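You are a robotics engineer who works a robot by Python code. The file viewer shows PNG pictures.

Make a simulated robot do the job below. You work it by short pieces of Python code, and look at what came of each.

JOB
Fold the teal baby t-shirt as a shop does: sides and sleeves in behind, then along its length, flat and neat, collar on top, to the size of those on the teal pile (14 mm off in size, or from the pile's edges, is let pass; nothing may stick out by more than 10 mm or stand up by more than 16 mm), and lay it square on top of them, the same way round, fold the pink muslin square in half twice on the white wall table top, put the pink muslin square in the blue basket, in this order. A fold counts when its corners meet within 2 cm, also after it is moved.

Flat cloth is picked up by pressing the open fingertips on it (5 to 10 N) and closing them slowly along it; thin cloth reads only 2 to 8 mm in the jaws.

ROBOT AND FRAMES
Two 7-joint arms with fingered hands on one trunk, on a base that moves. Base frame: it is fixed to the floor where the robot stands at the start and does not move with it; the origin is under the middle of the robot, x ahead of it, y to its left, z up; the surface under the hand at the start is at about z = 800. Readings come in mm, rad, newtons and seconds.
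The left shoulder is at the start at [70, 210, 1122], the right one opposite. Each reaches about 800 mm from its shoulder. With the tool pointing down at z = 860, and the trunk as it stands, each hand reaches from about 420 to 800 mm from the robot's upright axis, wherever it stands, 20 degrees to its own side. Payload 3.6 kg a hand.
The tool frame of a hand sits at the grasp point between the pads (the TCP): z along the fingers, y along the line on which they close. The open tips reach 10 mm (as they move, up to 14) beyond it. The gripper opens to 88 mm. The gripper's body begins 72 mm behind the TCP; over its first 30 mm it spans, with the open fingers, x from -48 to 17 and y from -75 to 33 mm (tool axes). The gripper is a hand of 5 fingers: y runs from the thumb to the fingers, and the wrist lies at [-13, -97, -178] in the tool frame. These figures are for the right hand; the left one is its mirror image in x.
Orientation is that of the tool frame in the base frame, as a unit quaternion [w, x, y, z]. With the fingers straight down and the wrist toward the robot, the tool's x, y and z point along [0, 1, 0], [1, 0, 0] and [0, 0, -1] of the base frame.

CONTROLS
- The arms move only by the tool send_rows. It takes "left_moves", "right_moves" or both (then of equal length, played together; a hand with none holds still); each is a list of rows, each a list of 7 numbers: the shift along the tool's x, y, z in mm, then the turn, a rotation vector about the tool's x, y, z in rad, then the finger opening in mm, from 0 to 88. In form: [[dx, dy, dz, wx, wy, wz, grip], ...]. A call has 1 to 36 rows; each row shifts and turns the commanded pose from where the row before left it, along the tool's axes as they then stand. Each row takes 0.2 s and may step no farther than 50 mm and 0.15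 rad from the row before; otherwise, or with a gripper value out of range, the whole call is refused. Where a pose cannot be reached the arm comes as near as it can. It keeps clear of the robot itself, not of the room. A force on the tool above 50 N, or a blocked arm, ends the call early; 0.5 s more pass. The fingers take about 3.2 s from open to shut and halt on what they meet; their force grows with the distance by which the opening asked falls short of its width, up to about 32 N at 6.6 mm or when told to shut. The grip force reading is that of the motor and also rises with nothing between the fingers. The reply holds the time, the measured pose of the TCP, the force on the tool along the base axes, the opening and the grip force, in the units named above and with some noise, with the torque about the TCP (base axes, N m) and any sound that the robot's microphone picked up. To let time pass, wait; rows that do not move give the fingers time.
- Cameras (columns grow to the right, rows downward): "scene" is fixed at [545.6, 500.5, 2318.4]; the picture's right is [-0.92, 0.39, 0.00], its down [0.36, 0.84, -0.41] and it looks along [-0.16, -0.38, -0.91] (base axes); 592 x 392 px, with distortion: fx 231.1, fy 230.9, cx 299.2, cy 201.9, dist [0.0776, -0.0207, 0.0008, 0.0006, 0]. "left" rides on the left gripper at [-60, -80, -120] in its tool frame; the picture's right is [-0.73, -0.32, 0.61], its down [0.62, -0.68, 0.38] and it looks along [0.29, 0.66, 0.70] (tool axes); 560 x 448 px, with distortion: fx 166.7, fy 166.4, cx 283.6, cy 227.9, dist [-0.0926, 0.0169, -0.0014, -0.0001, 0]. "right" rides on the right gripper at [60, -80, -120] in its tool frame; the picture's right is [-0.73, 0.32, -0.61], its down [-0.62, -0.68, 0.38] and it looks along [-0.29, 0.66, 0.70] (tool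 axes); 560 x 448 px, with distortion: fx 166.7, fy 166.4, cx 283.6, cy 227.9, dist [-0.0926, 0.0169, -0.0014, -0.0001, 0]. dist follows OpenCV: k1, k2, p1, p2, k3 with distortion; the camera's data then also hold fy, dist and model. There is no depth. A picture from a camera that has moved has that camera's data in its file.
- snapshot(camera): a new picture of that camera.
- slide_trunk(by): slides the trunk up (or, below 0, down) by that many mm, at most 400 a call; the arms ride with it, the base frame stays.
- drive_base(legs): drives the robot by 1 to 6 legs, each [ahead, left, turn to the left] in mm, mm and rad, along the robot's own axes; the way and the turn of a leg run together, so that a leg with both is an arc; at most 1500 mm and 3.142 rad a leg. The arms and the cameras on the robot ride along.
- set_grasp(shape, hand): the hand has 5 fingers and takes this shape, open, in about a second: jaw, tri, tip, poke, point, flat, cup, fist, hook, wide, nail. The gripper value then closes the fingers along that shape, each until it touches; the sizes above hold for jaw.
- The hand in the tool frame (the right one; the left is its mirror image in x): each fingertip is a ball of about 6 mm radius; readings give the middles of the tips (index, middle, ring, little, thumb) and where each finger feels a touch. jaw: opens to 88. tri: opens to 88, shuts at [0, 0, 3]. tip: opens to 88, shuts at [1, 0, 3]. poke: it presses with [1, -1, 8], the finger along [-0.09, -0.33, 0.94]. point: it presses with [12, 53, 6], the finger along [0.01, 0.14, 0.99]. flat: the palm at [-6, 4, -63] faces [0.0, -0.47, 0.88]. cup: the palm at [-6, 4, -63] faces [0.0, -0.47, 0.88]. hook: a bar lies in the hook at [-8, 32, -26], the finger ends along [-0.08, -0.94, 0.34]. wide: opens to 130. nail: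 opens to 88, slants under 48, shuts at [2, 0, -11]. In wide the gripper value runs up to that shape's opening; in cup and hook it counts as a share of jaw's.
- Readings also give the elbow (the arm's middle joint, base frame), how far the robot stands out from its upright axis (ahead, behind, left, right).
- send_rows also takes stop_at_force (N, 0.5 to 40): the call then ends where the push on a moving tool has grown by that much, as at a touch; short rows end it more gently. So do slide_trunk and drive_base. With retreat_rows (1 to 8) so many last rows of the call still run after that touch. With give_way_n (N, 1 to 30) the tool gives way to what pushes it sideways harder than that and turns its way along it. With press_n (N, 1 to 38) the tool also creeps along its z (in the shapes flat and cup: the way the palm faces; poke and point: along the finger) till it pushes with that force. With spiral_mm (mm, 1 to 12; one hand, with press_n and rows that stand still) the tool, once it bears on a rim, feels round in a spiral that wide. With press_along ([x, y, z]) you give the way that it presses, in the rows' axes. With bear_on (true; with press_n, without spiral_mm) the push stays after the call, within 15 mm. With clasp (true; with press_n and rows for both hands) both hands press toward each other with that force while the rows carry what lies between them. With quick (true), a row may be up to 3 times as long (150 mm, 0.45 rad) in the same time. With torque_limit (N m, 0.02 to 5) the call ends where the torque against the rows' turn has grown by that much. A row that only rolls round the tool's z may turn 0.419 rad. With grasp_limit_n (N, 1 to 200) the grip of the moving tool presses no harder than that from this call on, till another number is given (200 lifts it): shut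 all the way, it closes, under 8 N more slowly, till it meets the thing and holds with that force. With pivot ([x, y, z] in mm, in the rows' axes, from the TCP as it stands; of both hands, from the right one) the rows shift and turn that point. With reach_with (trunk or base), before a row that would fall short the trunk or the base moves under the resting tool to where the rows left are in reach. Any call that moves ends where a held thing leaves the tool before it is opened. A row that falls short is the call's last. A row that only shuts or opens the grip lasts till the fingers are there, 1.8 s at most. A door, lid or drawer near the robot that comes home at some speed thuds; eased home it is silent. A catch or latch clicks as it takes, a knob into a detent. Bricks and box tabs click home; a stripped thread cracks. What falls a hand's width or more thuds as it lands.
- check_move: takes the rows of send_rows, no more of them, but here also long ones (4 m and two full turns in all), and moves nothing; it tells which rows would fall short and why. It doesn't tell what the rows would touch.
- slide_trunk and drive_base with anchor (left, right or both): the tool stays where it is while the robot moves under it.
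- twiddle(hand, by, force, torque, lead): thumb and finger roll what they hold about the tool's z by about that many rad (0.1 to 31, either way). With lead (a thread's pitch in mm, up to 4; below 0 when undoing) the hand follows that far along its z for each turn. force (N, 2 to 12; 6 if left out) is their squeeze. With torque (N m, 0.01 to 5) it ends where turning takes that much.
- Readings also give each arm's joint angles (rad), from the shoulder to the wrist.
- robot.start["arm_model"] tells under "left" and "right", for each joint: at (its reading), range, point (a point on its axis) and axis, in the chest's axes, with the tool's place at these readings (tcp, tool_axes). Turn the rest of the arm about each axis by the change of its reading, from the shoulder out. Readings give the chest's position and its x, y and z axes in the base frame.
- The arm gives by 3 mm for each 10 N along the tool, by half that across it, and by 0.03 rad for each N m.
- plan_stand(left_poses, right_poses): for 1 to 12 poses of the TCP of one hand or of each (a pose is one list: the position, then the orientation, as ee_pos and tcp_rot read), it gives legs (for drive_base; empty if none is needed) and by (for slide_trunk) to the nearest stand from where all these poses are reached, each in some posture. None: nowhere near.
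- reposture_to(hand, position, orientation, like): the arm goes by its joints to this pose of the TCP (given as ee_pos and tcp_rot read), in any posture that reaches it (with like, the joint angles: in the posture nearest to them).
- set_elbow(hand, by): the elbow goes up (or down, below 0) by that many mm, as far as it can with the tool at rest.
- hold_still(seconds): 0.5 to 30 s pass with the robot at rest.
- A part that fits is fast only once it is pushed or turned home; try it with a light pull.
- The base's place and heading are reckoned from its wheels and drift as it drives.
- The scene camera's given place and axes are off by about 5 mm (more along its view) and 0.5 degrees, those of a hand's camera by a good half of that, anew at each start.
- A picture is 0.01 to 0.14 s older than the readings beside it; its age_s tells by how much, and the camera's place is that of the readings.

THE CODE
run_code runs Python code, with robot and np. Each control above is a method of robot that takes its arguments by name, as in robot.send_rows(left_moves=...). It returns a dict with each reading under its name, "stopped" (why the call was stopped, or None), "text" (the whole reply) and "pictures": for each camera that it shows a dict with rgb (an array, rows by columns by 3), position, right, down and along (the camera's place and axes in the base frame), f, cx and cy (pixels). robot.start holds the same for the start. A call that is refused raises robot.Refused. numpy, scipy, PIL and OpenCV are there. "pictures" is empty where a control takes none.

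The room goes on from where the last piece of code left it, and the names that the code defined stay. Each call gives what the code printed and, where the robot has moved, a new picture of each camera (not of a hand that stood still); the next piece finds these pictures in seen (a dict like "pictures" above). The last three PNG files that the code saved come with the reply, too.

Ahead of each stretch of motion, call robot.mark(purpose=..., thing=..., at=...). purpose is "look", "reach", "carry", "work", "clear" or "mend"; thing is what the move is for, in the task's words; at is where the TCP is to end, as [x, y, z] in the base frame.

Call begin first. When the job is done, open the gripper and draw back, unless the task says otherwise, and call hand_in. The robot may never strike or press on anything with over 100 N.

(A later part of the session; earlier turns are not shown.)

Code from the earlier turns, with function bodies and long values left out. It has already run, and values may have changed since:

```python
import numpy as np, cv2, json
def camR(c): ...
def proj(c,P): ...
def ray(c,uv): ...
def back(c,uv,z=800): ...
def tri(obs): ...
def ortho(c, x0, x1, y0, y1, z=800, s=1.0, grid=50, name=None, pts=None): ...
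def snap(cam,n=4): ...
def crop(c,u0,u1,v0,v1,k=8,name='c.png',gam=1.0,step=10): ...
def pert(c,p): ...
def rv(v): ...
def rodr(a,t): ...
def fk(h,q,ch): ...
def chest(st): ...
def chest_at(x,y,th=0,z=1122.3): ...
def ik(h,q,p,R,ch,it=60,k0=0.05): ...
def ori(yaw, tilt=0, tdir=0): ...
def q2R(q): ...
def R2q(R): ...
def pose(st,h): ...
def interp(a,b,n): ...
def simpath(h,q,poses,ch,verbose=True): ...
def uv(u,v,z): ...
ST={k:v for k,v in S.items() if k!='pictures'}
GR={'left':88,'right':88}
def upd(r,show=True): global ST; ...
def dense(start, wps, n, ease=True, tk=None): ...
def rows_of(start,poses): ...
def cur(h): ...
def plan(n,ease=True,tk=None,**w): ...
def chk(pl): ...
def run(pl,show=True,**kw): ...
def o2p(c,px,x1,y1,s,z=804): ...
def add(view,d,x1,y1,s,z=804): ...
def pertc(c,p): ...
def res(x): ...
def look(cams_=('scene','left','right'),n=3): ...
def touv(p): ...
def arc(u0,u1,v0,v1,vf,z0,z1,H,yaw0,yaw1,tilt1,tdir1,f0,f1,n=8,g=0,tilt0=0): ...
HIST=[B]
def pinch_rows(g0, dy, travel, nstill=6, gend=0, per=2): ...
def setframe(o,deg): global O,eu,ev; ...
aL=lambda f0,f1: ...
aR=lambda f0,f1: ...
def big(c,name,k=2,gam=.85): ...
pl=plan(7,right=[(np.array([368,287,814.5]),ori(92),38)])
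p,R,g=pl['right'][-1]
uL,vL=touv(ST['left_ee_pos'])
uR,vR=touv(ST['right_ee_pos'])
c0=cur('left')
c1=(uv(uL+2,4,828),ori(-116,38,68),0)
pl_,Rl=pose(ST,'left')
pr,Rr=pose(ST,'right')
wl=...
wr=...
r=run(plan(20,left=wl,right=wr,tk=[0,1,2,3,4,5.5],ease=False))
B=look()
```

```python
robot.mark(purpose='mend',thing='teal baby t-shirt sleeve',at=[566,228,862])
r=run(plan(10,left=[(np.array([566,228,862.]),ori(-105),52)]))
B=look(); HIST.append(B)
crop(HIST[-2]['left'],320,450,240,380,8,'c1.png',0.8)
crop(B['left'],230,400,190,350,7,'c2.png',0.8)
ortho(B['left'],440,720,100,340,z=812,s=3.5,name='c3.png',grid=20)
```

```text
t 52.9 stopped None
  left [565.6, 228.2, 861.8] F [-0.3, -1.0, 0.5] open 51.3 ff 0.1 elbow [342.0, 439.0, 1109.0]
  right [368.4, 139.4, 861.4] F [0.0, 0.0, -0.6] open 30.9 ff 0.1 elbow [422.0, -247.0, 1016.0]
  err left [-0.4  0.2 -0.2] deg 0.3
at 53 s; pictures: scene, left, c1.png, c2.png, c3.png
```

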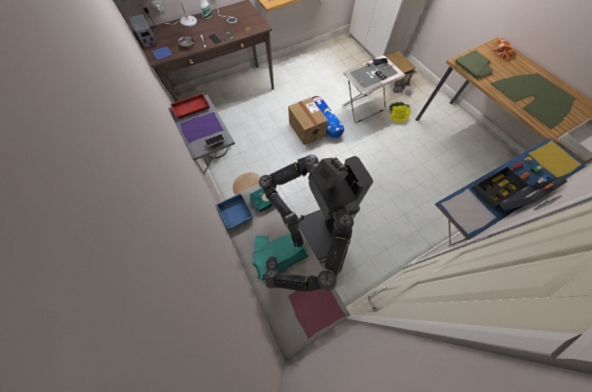

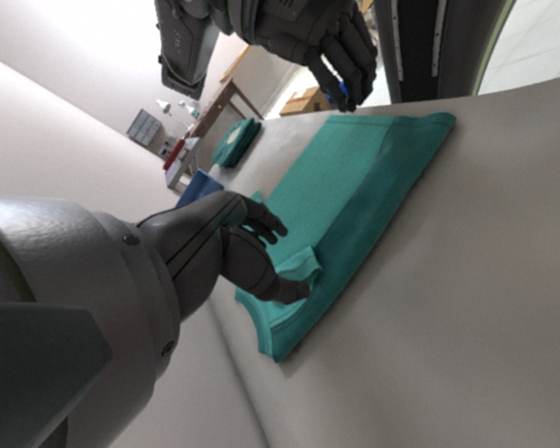

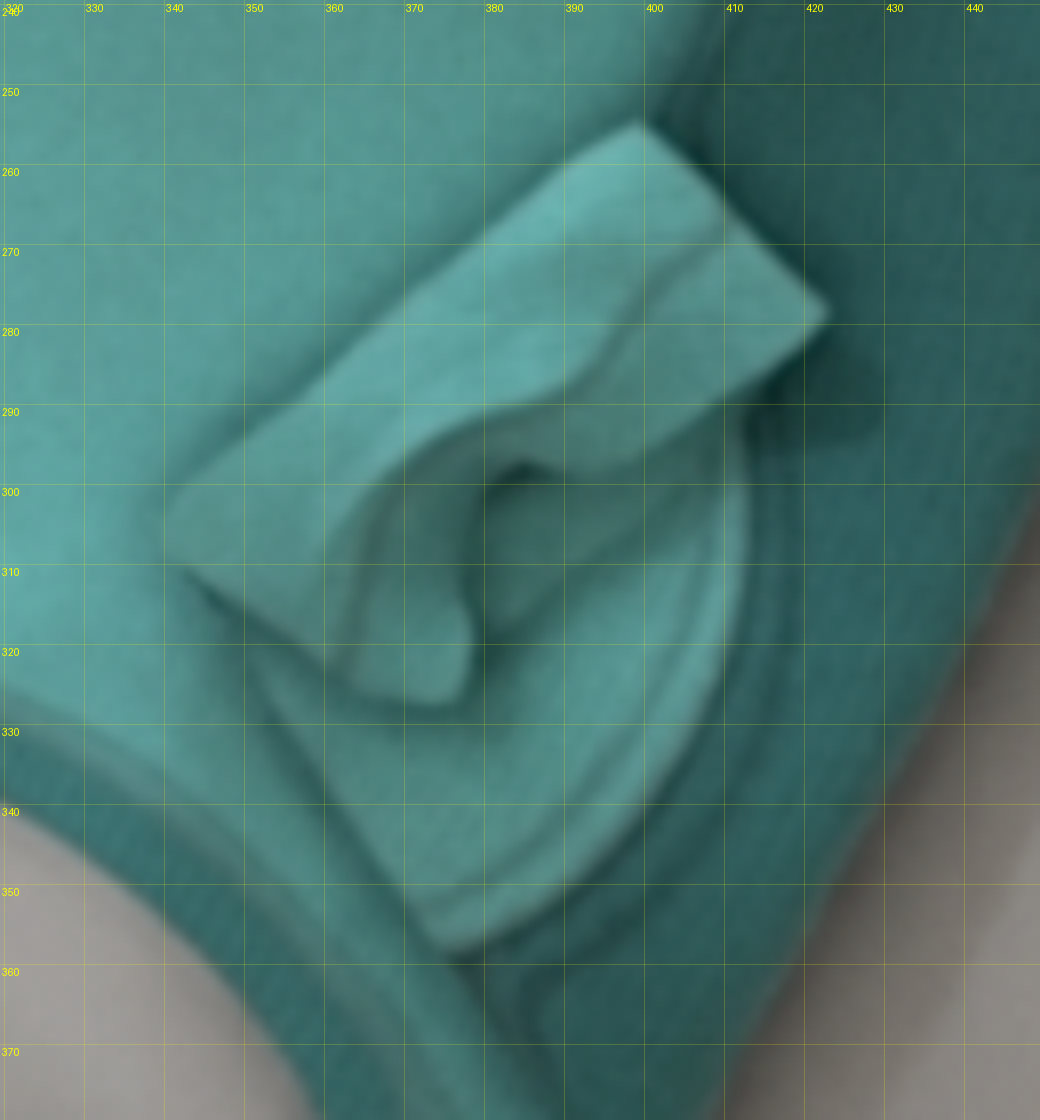

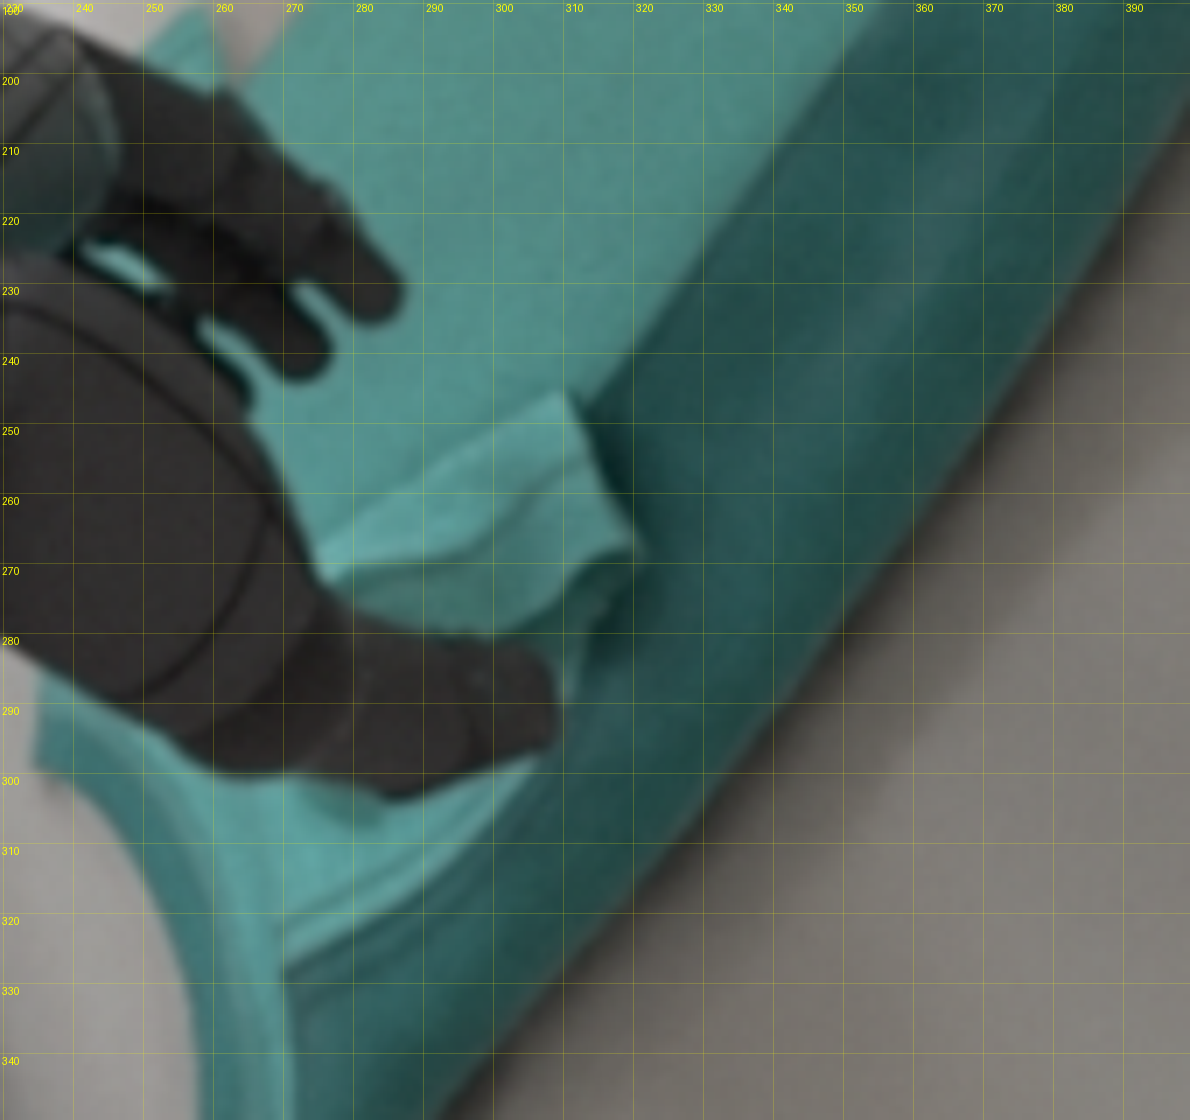

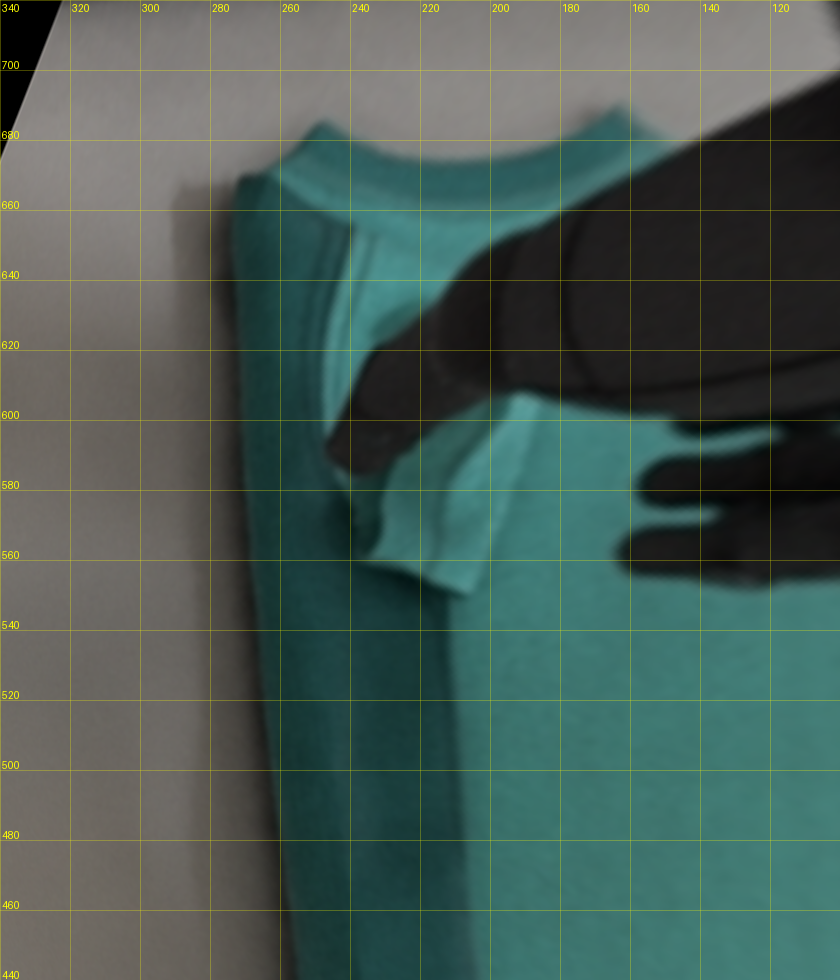

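```python
a=HIST[-2]['left'];b=B['left']
for n,p,q in [('corner',(423,278.5),(321.5,268)),('armpit',(399,254.5),(309.5,245)),('hemline',(410.5,266),(313.5,254.5)),('seamtop',(376,359),(269.5,328)),('neck',(362,385),(234.5,299))]:
    print(n,tri([(a,np.array(p)),(b,np.array(q))]))
# dense stereo by plane sweep
def sweep(cs,x0,x1,y0,y1,zs,s=1.0,win=9):
    best=None;cost=[]
    for z in zs:
        ims=[cv2.cvtColor(ortho(c,x0,x1,y0,y1,z=z,s=s,grid=0),cv2.COLOR_RGB2GRAY).astype(np.float32) for c in cs]
        ims=[np.log(i+5) for i in ims]
        ims=[cv2.GaussianBlur(i,(0,0),.8)-cv2.GaussianBlur(i,(0,0),4) for i in ims]
        f=lambda x:cv2.GaussianBlur(x,(0,0),win/2)
        cost.append(f(ims[0]*ims[1])/np.sqrt(f(ims[0]**2)*f(ims[1]**2)+1e-10))
    cost=np.array(cost); return np.array(zs)[cost.argmax(0)],cost.max(0)
Z,C=sweep([a,b],340,700,160,290,list(range(798,836)))
for x in range(690,340,-15): print(x,' '.join(('%3d'%(Z[700-x,290-y]-800) if C[700-x,290-y]>.75 else '  .') for y in range(280,165,-8)))
```

```text
corner (array([559.3, 238.7, 815.3]), [array([ 0. , -0.2]), array([-0.1,  0.2])])
armpit (array([548.8, 209.8, 819. ]), [array([-0.1,  0.5]), array([ 0.2, -0.4])])
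hemline (array([554. , 223.4, 820.6]), [array([ 0. , -0.1]), array([-0. ,  0.1])])
seamtop (array([654.7, 239.5, 814.1]), [array([ 0. , -0.8]), array([-0.3,  0.5])])
neck (array([640.3, 224.6, 879.2]), [array([  3.1, -17.1]), array([-8.9,  8.5])])
690  -2  10  10   4   3   2   2   1   1   1   1   0  -1  -2   6
675  11  11  12   .   5   5   4   2   1   1   1   2  30   .   .
660   5   6  12   .   .   .   .   .   .   .   .   .   .   .   .
645   5   5   .  17  18  18   .   .   .   .   .   .   .   .   .
630   6   6   .  17  17  17   .   .   .   .   .   .   .   .   .
615   6   6   .  14   .   .   .   .   .   .   .   .   .   .   .
600   6   6   .   .   .   .   .   .   .   .   .   .   .   .   .
585   6   6   .   .   .   .   .   .  25  26   .  18   .   .   .
570   .   7   .   .   .   .   .  20  21   .  18  18   .   .   .
555   .   6   .   .  15  17  19  19  20  18  17  17   .   .   3
540   .   6   6   .   .   .  19   .   .   .   .   .   .   .   .
525   .   6   6   .   .   .   .   .  11  10   9   4   .   .   .
510   .   7   7   .  17   .   .   .   .   9   8   5   .   .   .
495   0   7   .   .   .   .   .   .  12  10   9   5   .   .   .
480   0   .   .   .   .  22   .   .   .  11  10   8   .   3   .
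465   0   .   .   .  24   .   .   .   .   .  10   5   4   .   .
450  -2   7   9   .  -1   .   .   .   .   .   9   5   3   .   .
435   .   5   8   9   .   .   .   .   .   .   .   8   2   .   .
420   .   .   7   8   .   .   .   .   .   .   .   3   2   .   3
405   .   .   .   8   .   .   .   .  24   .   .   .   6   2   .
390   .   .   .   .   .   .   .   .   .   .   .   .   .   2  30
375   .   .   .   .   .   .   .  15  16  17  16  16   .  16  15
360   .   .   .   .   .   .  17  16  14  16  17  16  16  15   4
345   .   .   .   .   .  11  16  18  16  14  13  15  14  11   9
at 53 s; pictures: none, as the robot has not moved
```

```python
dd=np.array([-.32,-.947,0]); p0=np.array([592,238,824.5]); Rs=ori(-108.7)
robot.mark(purpose='work',thing='teal baby t-shirt sleeve',at=(p0+90*dd).round().tolist())
w=[(p0+[-3,6,16],Rs,10),(p0,Rs,6),(p0+30*dd+[0,0,-1],Rs,6),(p0+60*dd+[0,0,-3],Rs,6),(p0+88*dd+[0,0,-4],Rs,6),(p0+115*dd+[10,0,30],ori(-110,8,70),14)]
r=run(plan(24,left=w,tk=[0,1.6,2.2,3.2,4.2,5.1,6.2],ease=False))
B=look(); HIST.append(B)
big(B['left'],'c1.png')
ortho(B['left'],300,740,-40,340,z=808,s=2.5,name='c3.png',grid=20)
```

```text
t 58.1 stopped None
  left [565.1, 128.8, 854.9] F [-0.2, -0.6, 0.6] open 12.6 ff 0.1 elbow [391.0, 383.0, 1123.0]
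  right [368.3, 139.2, 861.5] F [0.0, 0.0, -0.2] open 30.9 ff 0.0 elbow [422.0, -247.0, 1016.0]
  err left [-0.1 -0.3  0.4] deg 0.2
at 58 s; pictures: scene, left, c1.png, c3.png
```

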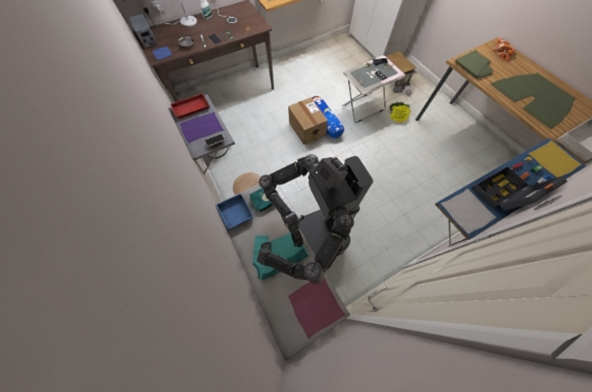

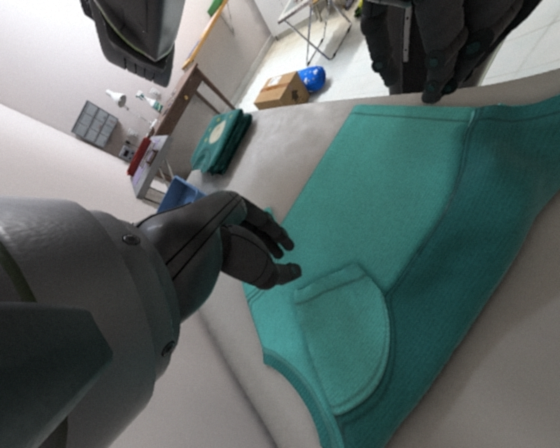

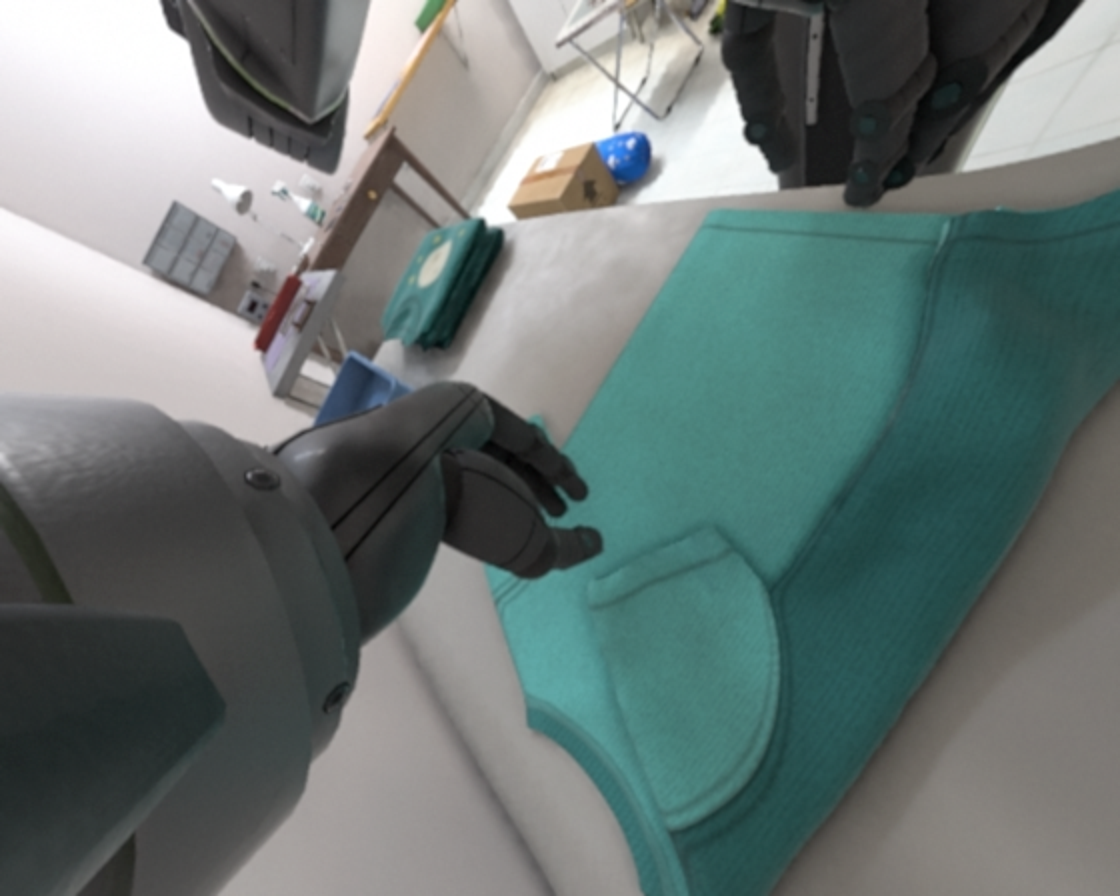

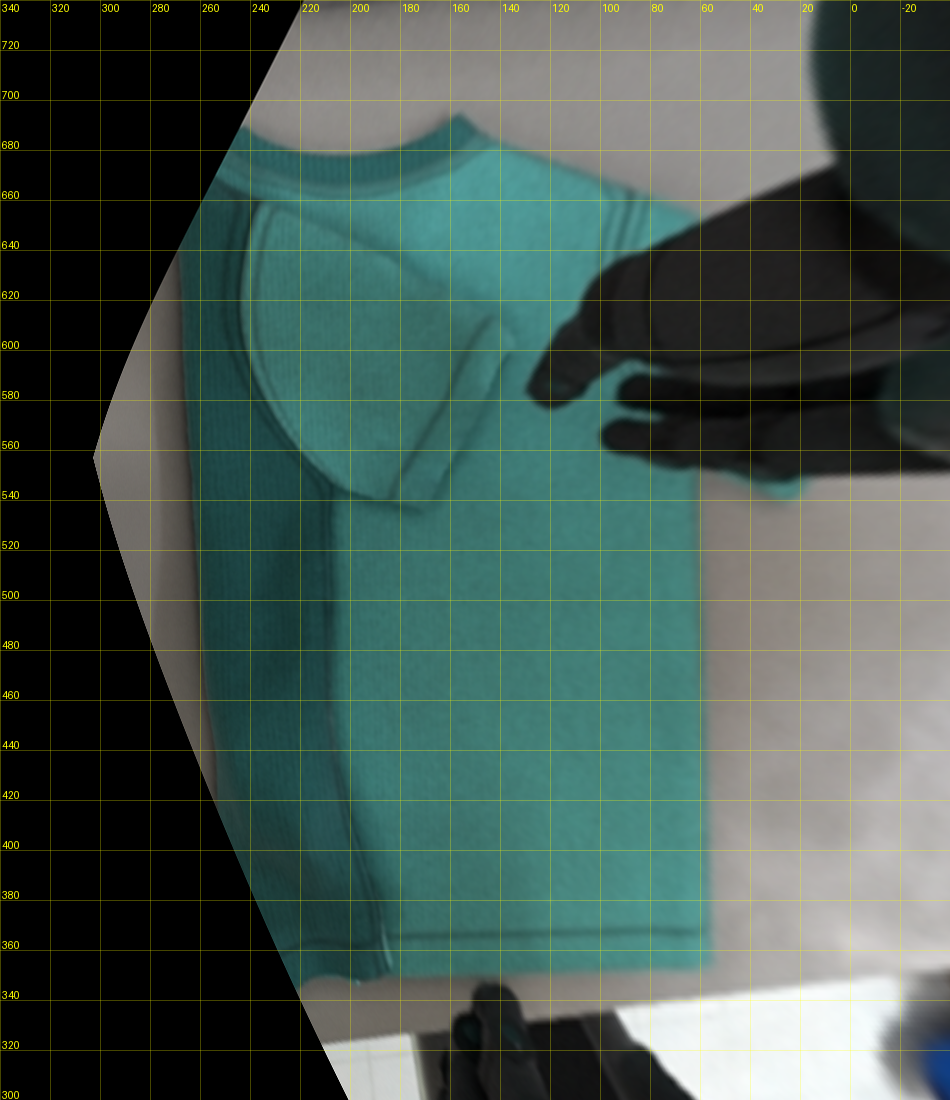

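```python
robot.mark(purpose='reach',thing='teal baby t-shirt',at=[594,20,820])
pl=plan(12,left=[(np.array([596,24,858.]),ori(-120),36)],right=[(np.array([370,74,850.]),ori(92),28)])
chk(pl)
r=run(pl)
B=look(); HIST.append(B)
ortho(B['left'],320,740,-80,300,z=804,s=2.5,name='c1.png',grid=20)
ortho(B['right'],320,740,-80,300,z=804,s=2.5,name='c2.png',grid=20)
ortho(B['scene'],320,740,-80,300,z=804,s=2.5,name='c3.png',grid=20)
```

```text
left_moves max step 15.6 rot 0.032
right_moves max step 9.5 rot 0.000
every row is in reach
left fingertips at the last pose, as now bent (base frame): [[585.0, 15.0, 854.0], [597.0, 8.0, 855.0], [609.0, 0.0, 858.0], [619.0, -7.0, 868.0], [603.0, 36.0, 855.0]]
right fingertips at the last pose, as now bent (base frame): [[364.0, 95.0, 847.0], [378.0, 95.0, 847.0], [392.0, 96.0, 849.0], [405.0, 98.0, 860.0], [371.0, 53.0, 848.0]]
t 61.7 stopped None
  left [595.5, 23.9, 857.8] F [-0.6, 0.0, 0.4] open 34.3 ff 0.0 elbow [433.0, 286.0, 1094.0]
  right [369.7, 73.8, 849.7] F [-0.4, 0.3, 0.1] open 27.9 ff 0.1 elbow [404.0, -314.0, 1013.0]
  err left [-0.5 -0.1 -0.2] deg 0.4
  err right [-0.3 -0.2 -0.3] deg 0.1
at 62 s; pictures: scene, right, left, c1.png, c2.png, c3.png
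```

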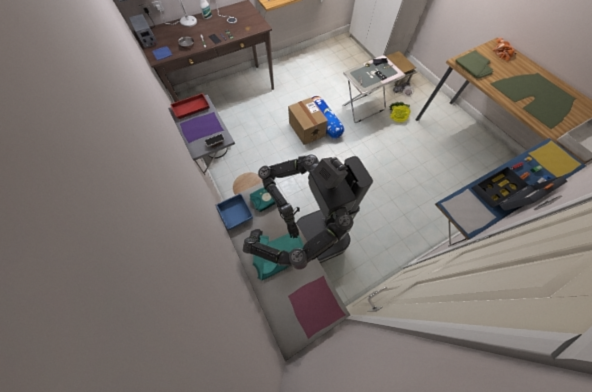

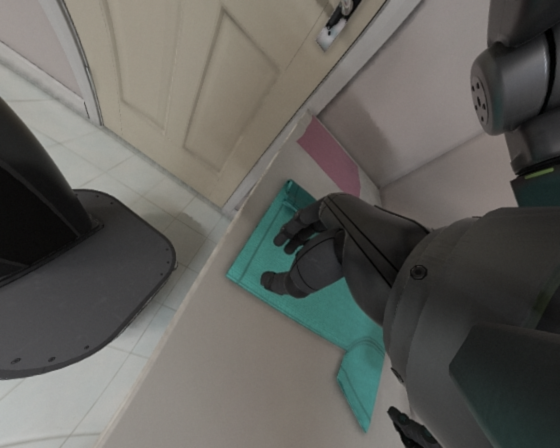

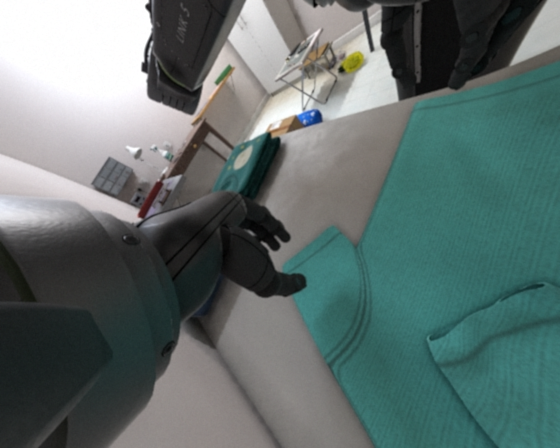

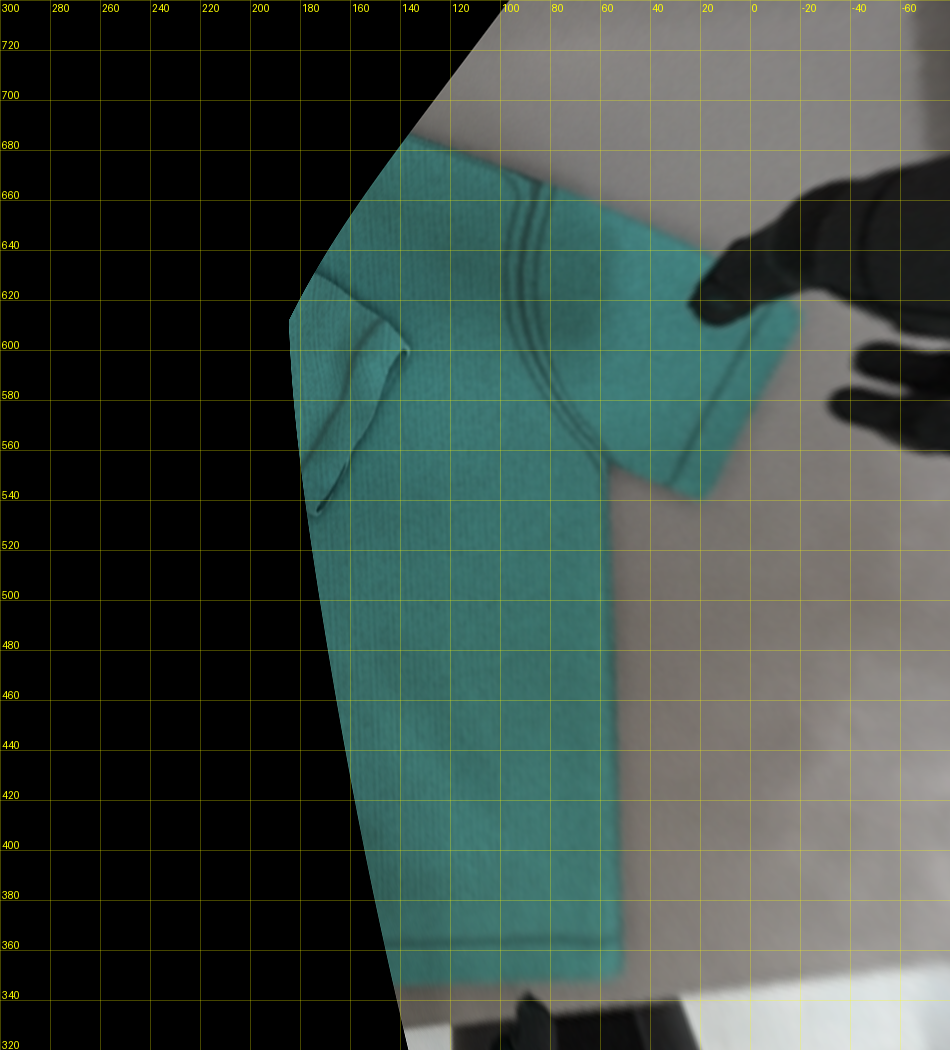

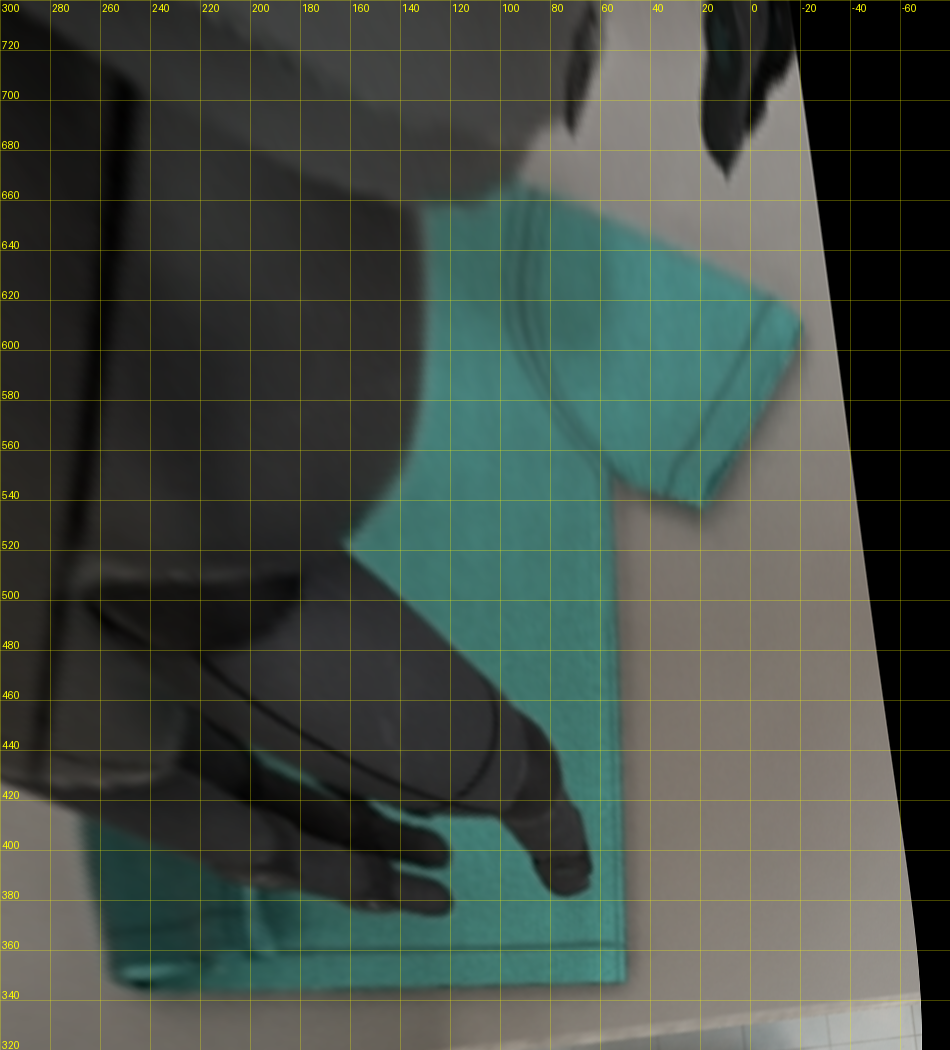

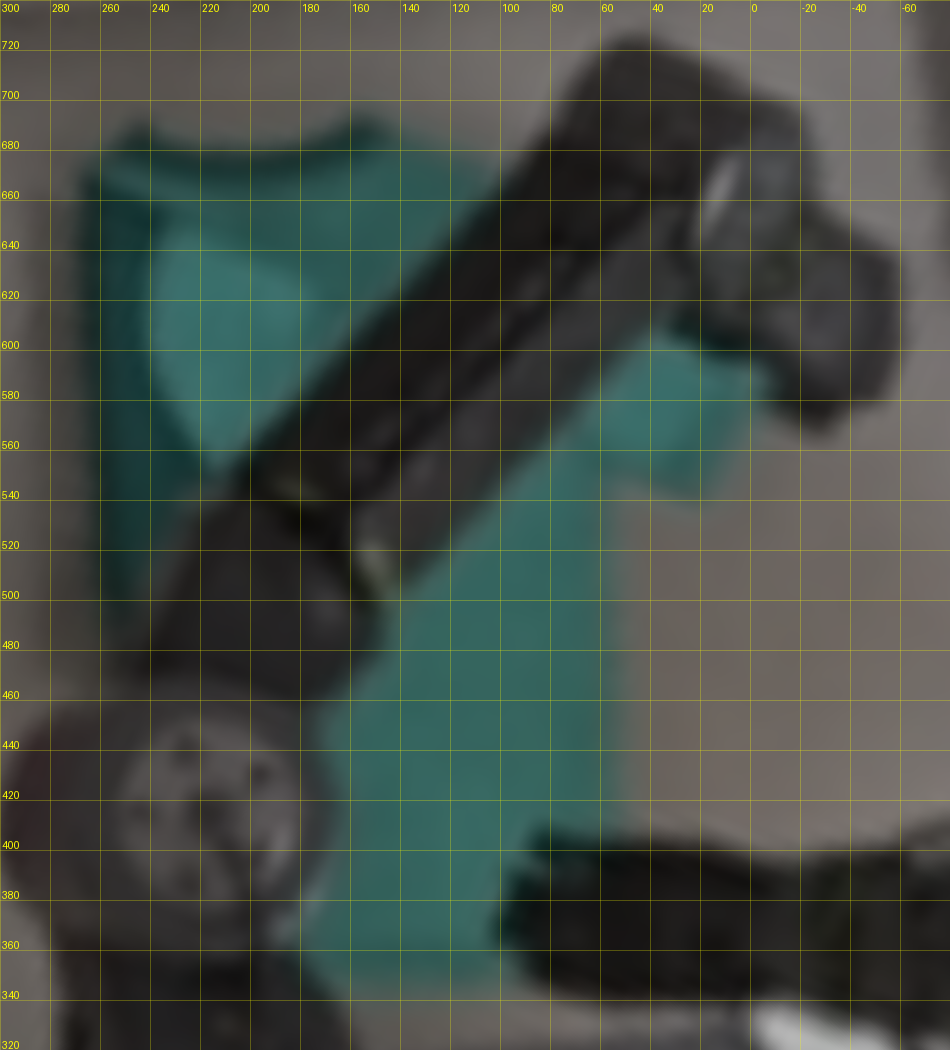

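```python
gL=np.array([600,19,816.]); gR=np.array([370,72.5,816.])
robot.mark(purpose='reach',thing='teal baby t-shirt',at=gL.tolist())
r=run(plan(6,left=[(gL,ori(-118.4),36)],right=[(gR,ori(91.5),28)]),show=False)
lr=pinch_rows(36,-1,18,nstill=4); rr=pinch_rows(28,+1,12,nstill=8)
r=upd(robot.send_rows(left_moves=lr,right_moves=rr,press_n=7,grasp_limit_n=12)); GR.update(left=0,right=0)
print(r['left_fingertips'],r['right_fingertips'])
B=look(); HIST.append(B)
crop(B['left'],220,400,170,340,6,'c1.png',0.7,step=20); crop(B['right'],170,350,170,340,6,'c2.png',0.7,step=20)
ortho(B['scene'],320,740,-80,300,z=804,s=2,name='c3.png',grid=20)
```

```text
t 69.0 stopped None
  left [608.2, 34.2, 810.7] F [-0.6, -2.2, 7.0] open 8.2 ff 11.9 elbow [432.0, 273.0, 1068.0]
  right [369.5, 83.9, 810.2] F [-0.6, -1.4, 7.0] open 6.5 ff 12.0 elbow [398.0, -305.0, 993.0]
[[-4.5, 8.7, 3.1], [10.3, 9.7, 2.4], [24.3, 3.9, -0.8], [35.0, 6.3, -10.0], [-0.6, -3.7, 0.5]] [[4.4, 7.1, 1.8], [-9.2, 7.4, 2.1], [-23.3, 3.8, 0.3], [-36.0, 5.4, -9.8], [0.2, -4.5, 1.1]]
at 69 s; pictures: scene, right, left, c1.png, c2.png, c3.png
```

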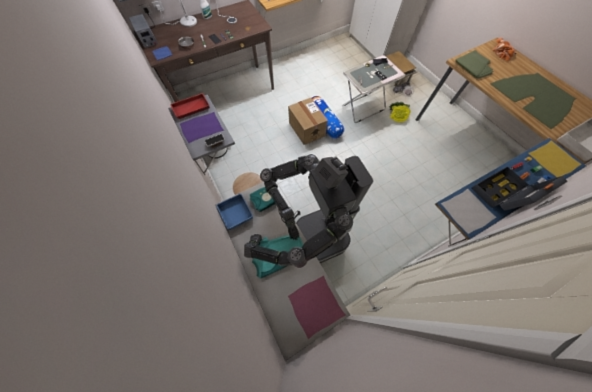

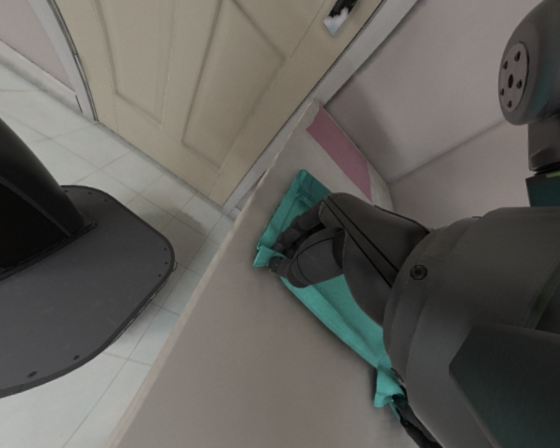

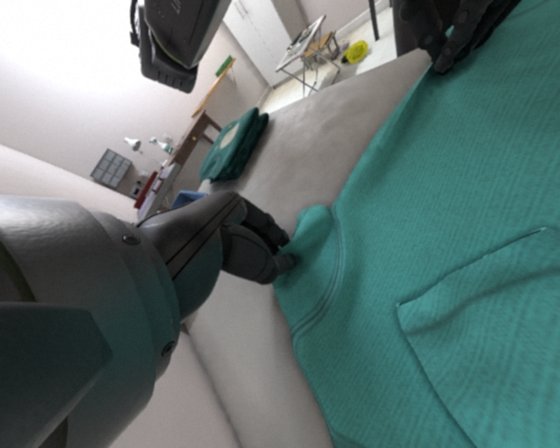

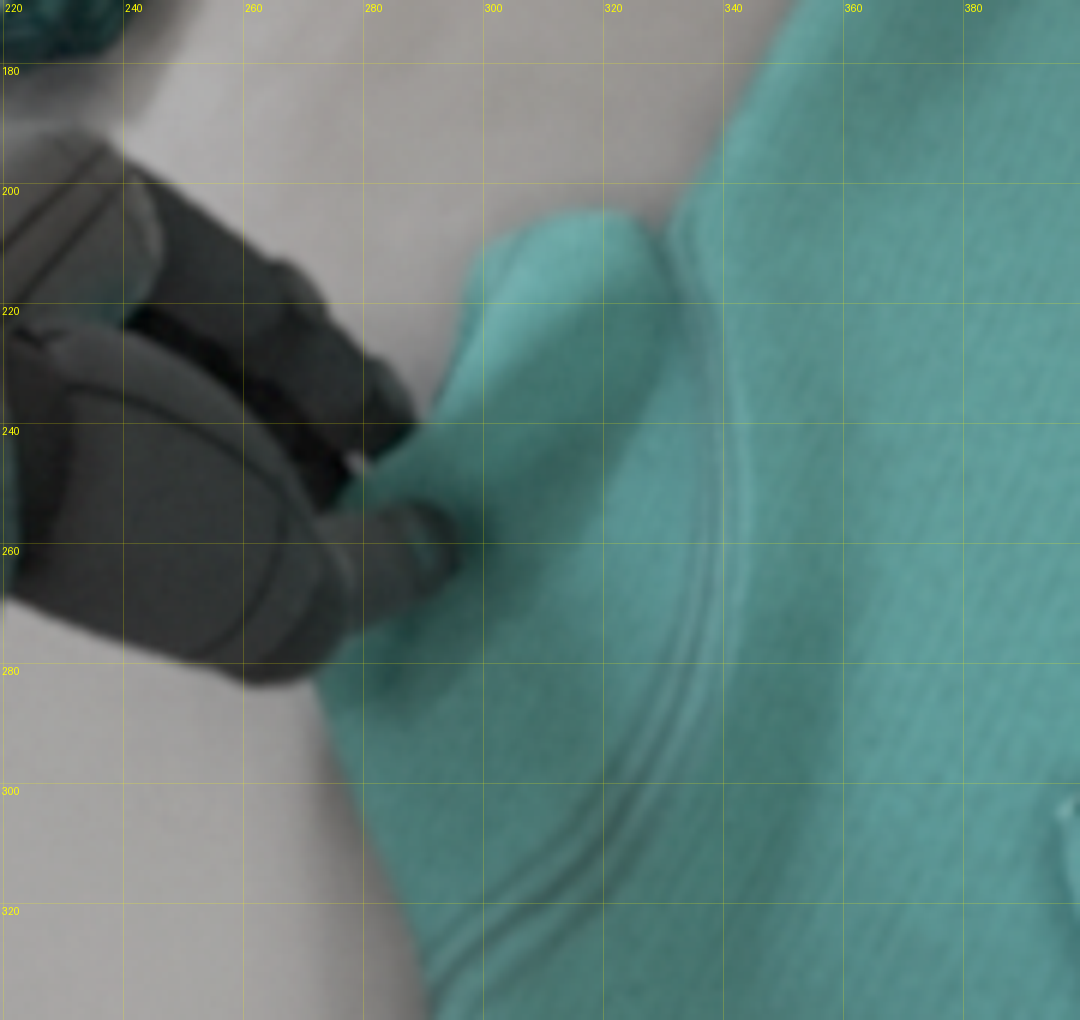

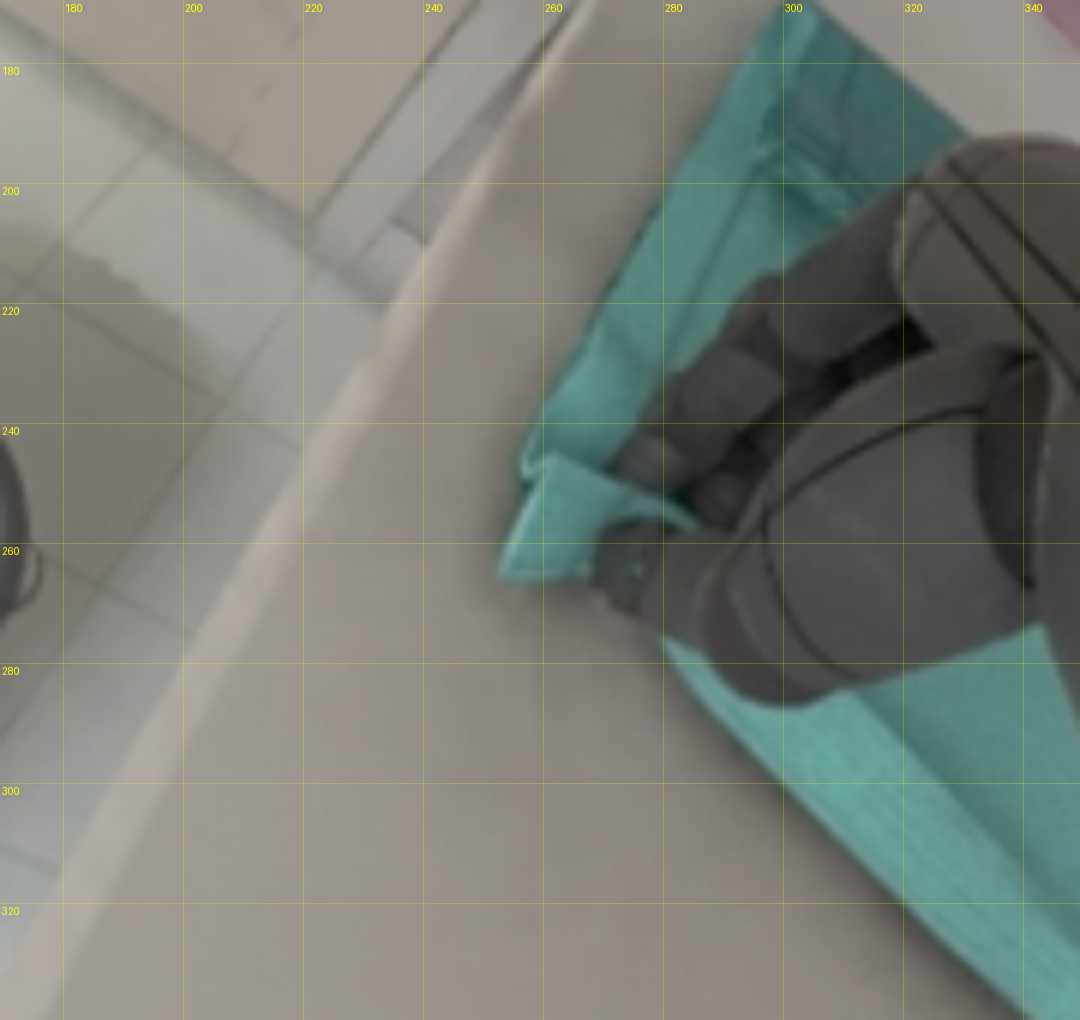

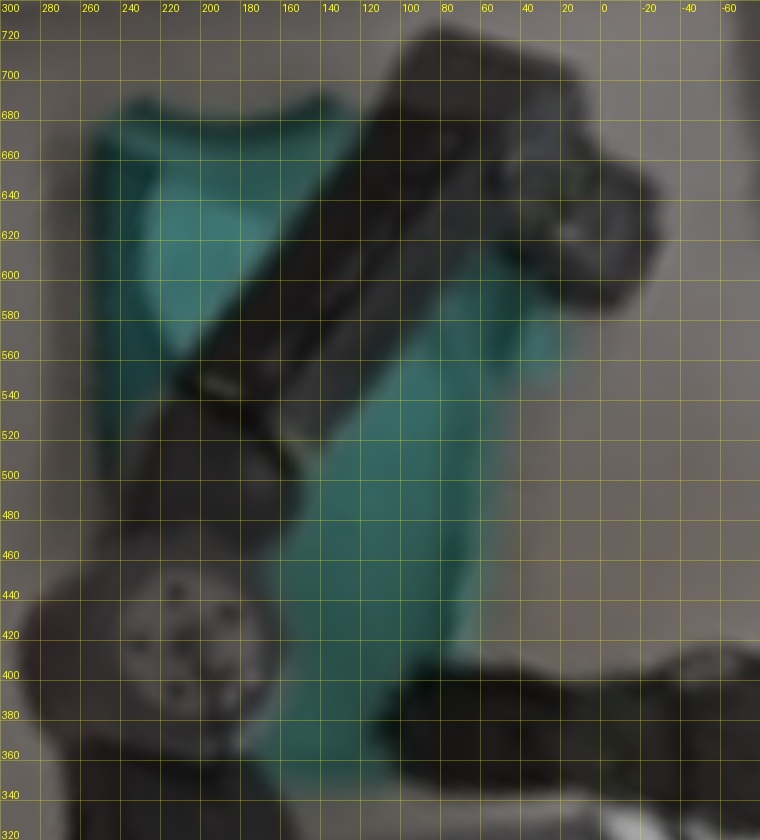

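```python
ortho(B['right'],320,560,0,300,z=804,s=3,name='c1.png',grid=20)
ortho(B['left'],320,740,-40,260,z=804,s=2.5,name='c2.png',grid=20)
```

```text
at 69 s; pictures: c1.png, c2.png
```

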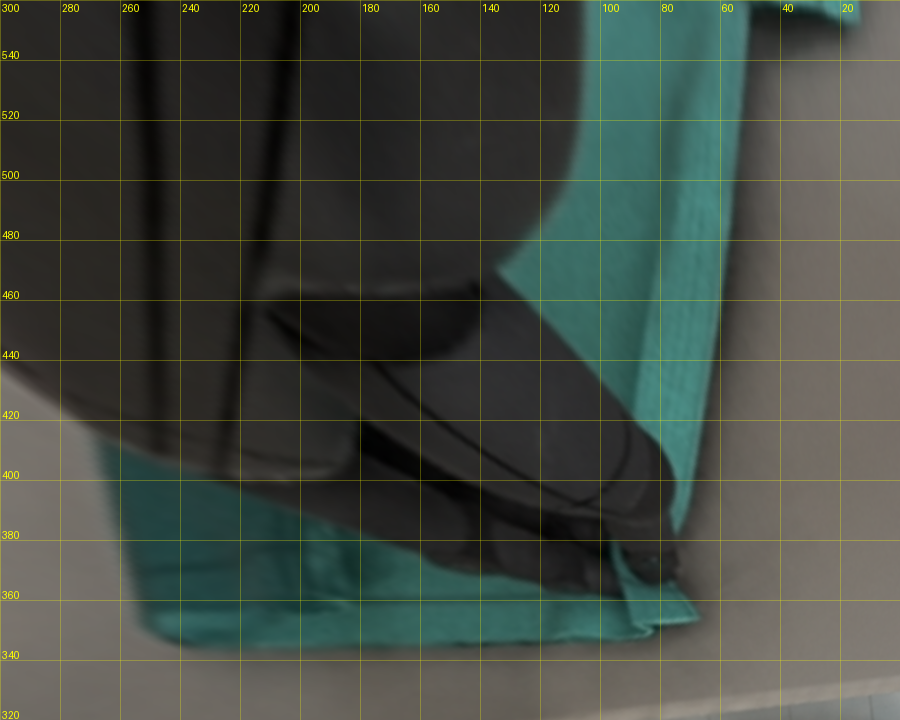

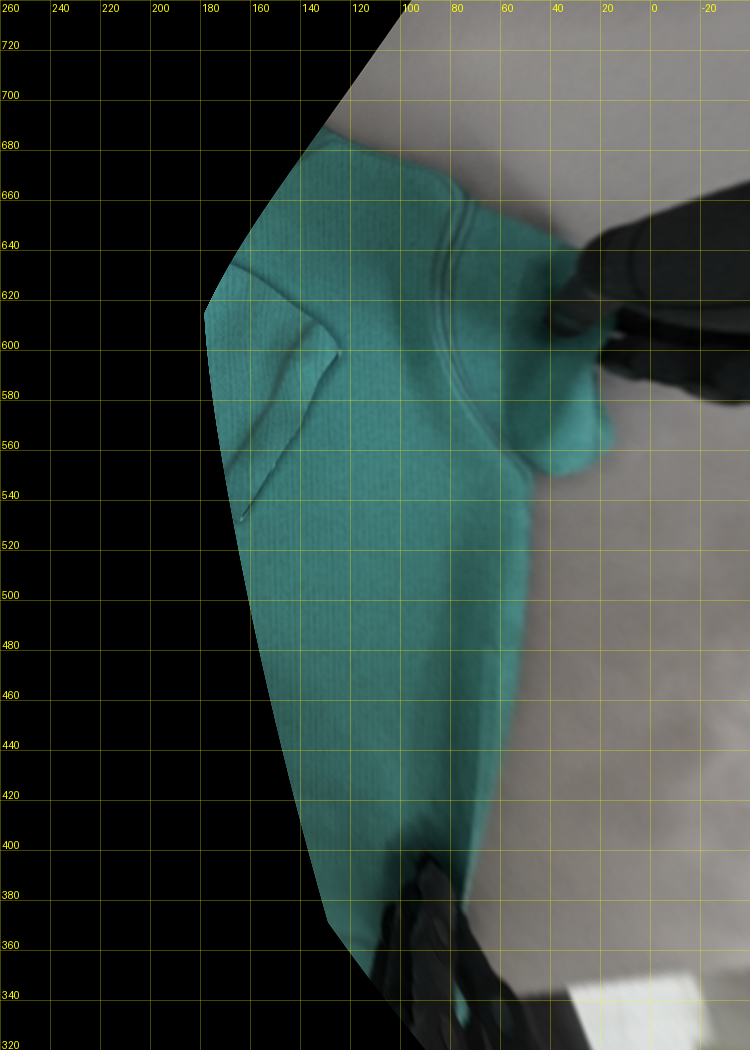

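```python
setframe((345,179),1.1)
uL,vL=touv(ST['left_ee_pos']);uR,vR=touv(ST['right_ee_pos']); print(uL,vL,uR,vR)
wl=arc(uL,uL,vL,2,-74,812,831,52,-118.4,-60,30,-66,0,1)
wr=arc(uR,uR,vR,-48,-72,812,822,17,91.5,91.5,38,-88.5,0,1)
robot.mark(purpose='work',thing='teal baby t-shirt',at=wl[-1][0].round().tolist())
pl=plan(26,left=wl,right=wr,tk=range(9)); chk(pl)
r=run(pl)
B=look(); HIST.append(B)
big(B['left'],'c1.png')
ortho(B['right'],320,740,40,300,z=806,s=2.5,name='c2.png',grid=20)
ortho(B['scene'],320,740,40,300,z=806,s=2.5,name='c3.png',grid=20)
```

```text
260.37170577094173 -149.82608195481242 22.669808174769795 -95.55281156156076
left_moves max step 16.1 rot 0.077
right_moves max step 5.1 rot 0.044
every row is in reach
left fingertips at the last pose, as now bent (base frame): [[606.0, 177.0, 830.0], [619.0, 184.0, 830.0], [628.0, 196.0, 829.0], [637.0, 205.0, 838.0], [603.0, 190.0, 826.0]]
right fingertips at the last pose, as now bent (base frame): [[365.0, 136.0, 813.0], [378.0, 136.0, 813.0], [392.0, 134.0, 817.0], [405.0, 143.0, 824.0], [369.0, 127.0, 821.0]]
t 75.6 stopped None
  left [605.9, 187.2, 827.9] F [-0.1, -1.3, -0.5] open 3.7 ff 12.1 elbow [282.0, 463.0, 1024.0]
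  right [368.6, 131.9, 819.3] F [0.0, -0.8, -0.1] open 5.8 ff 11.9 elbow [426.0, -119.0, 1074.0]
  err left [ 0.6  1.2 -3.1] deg 0.5
  err right [ 0.   0.5 -2.7] deg 0.3
at 76 s; pictures: scene, right, left, c1.png, c2.png, c3.png
```

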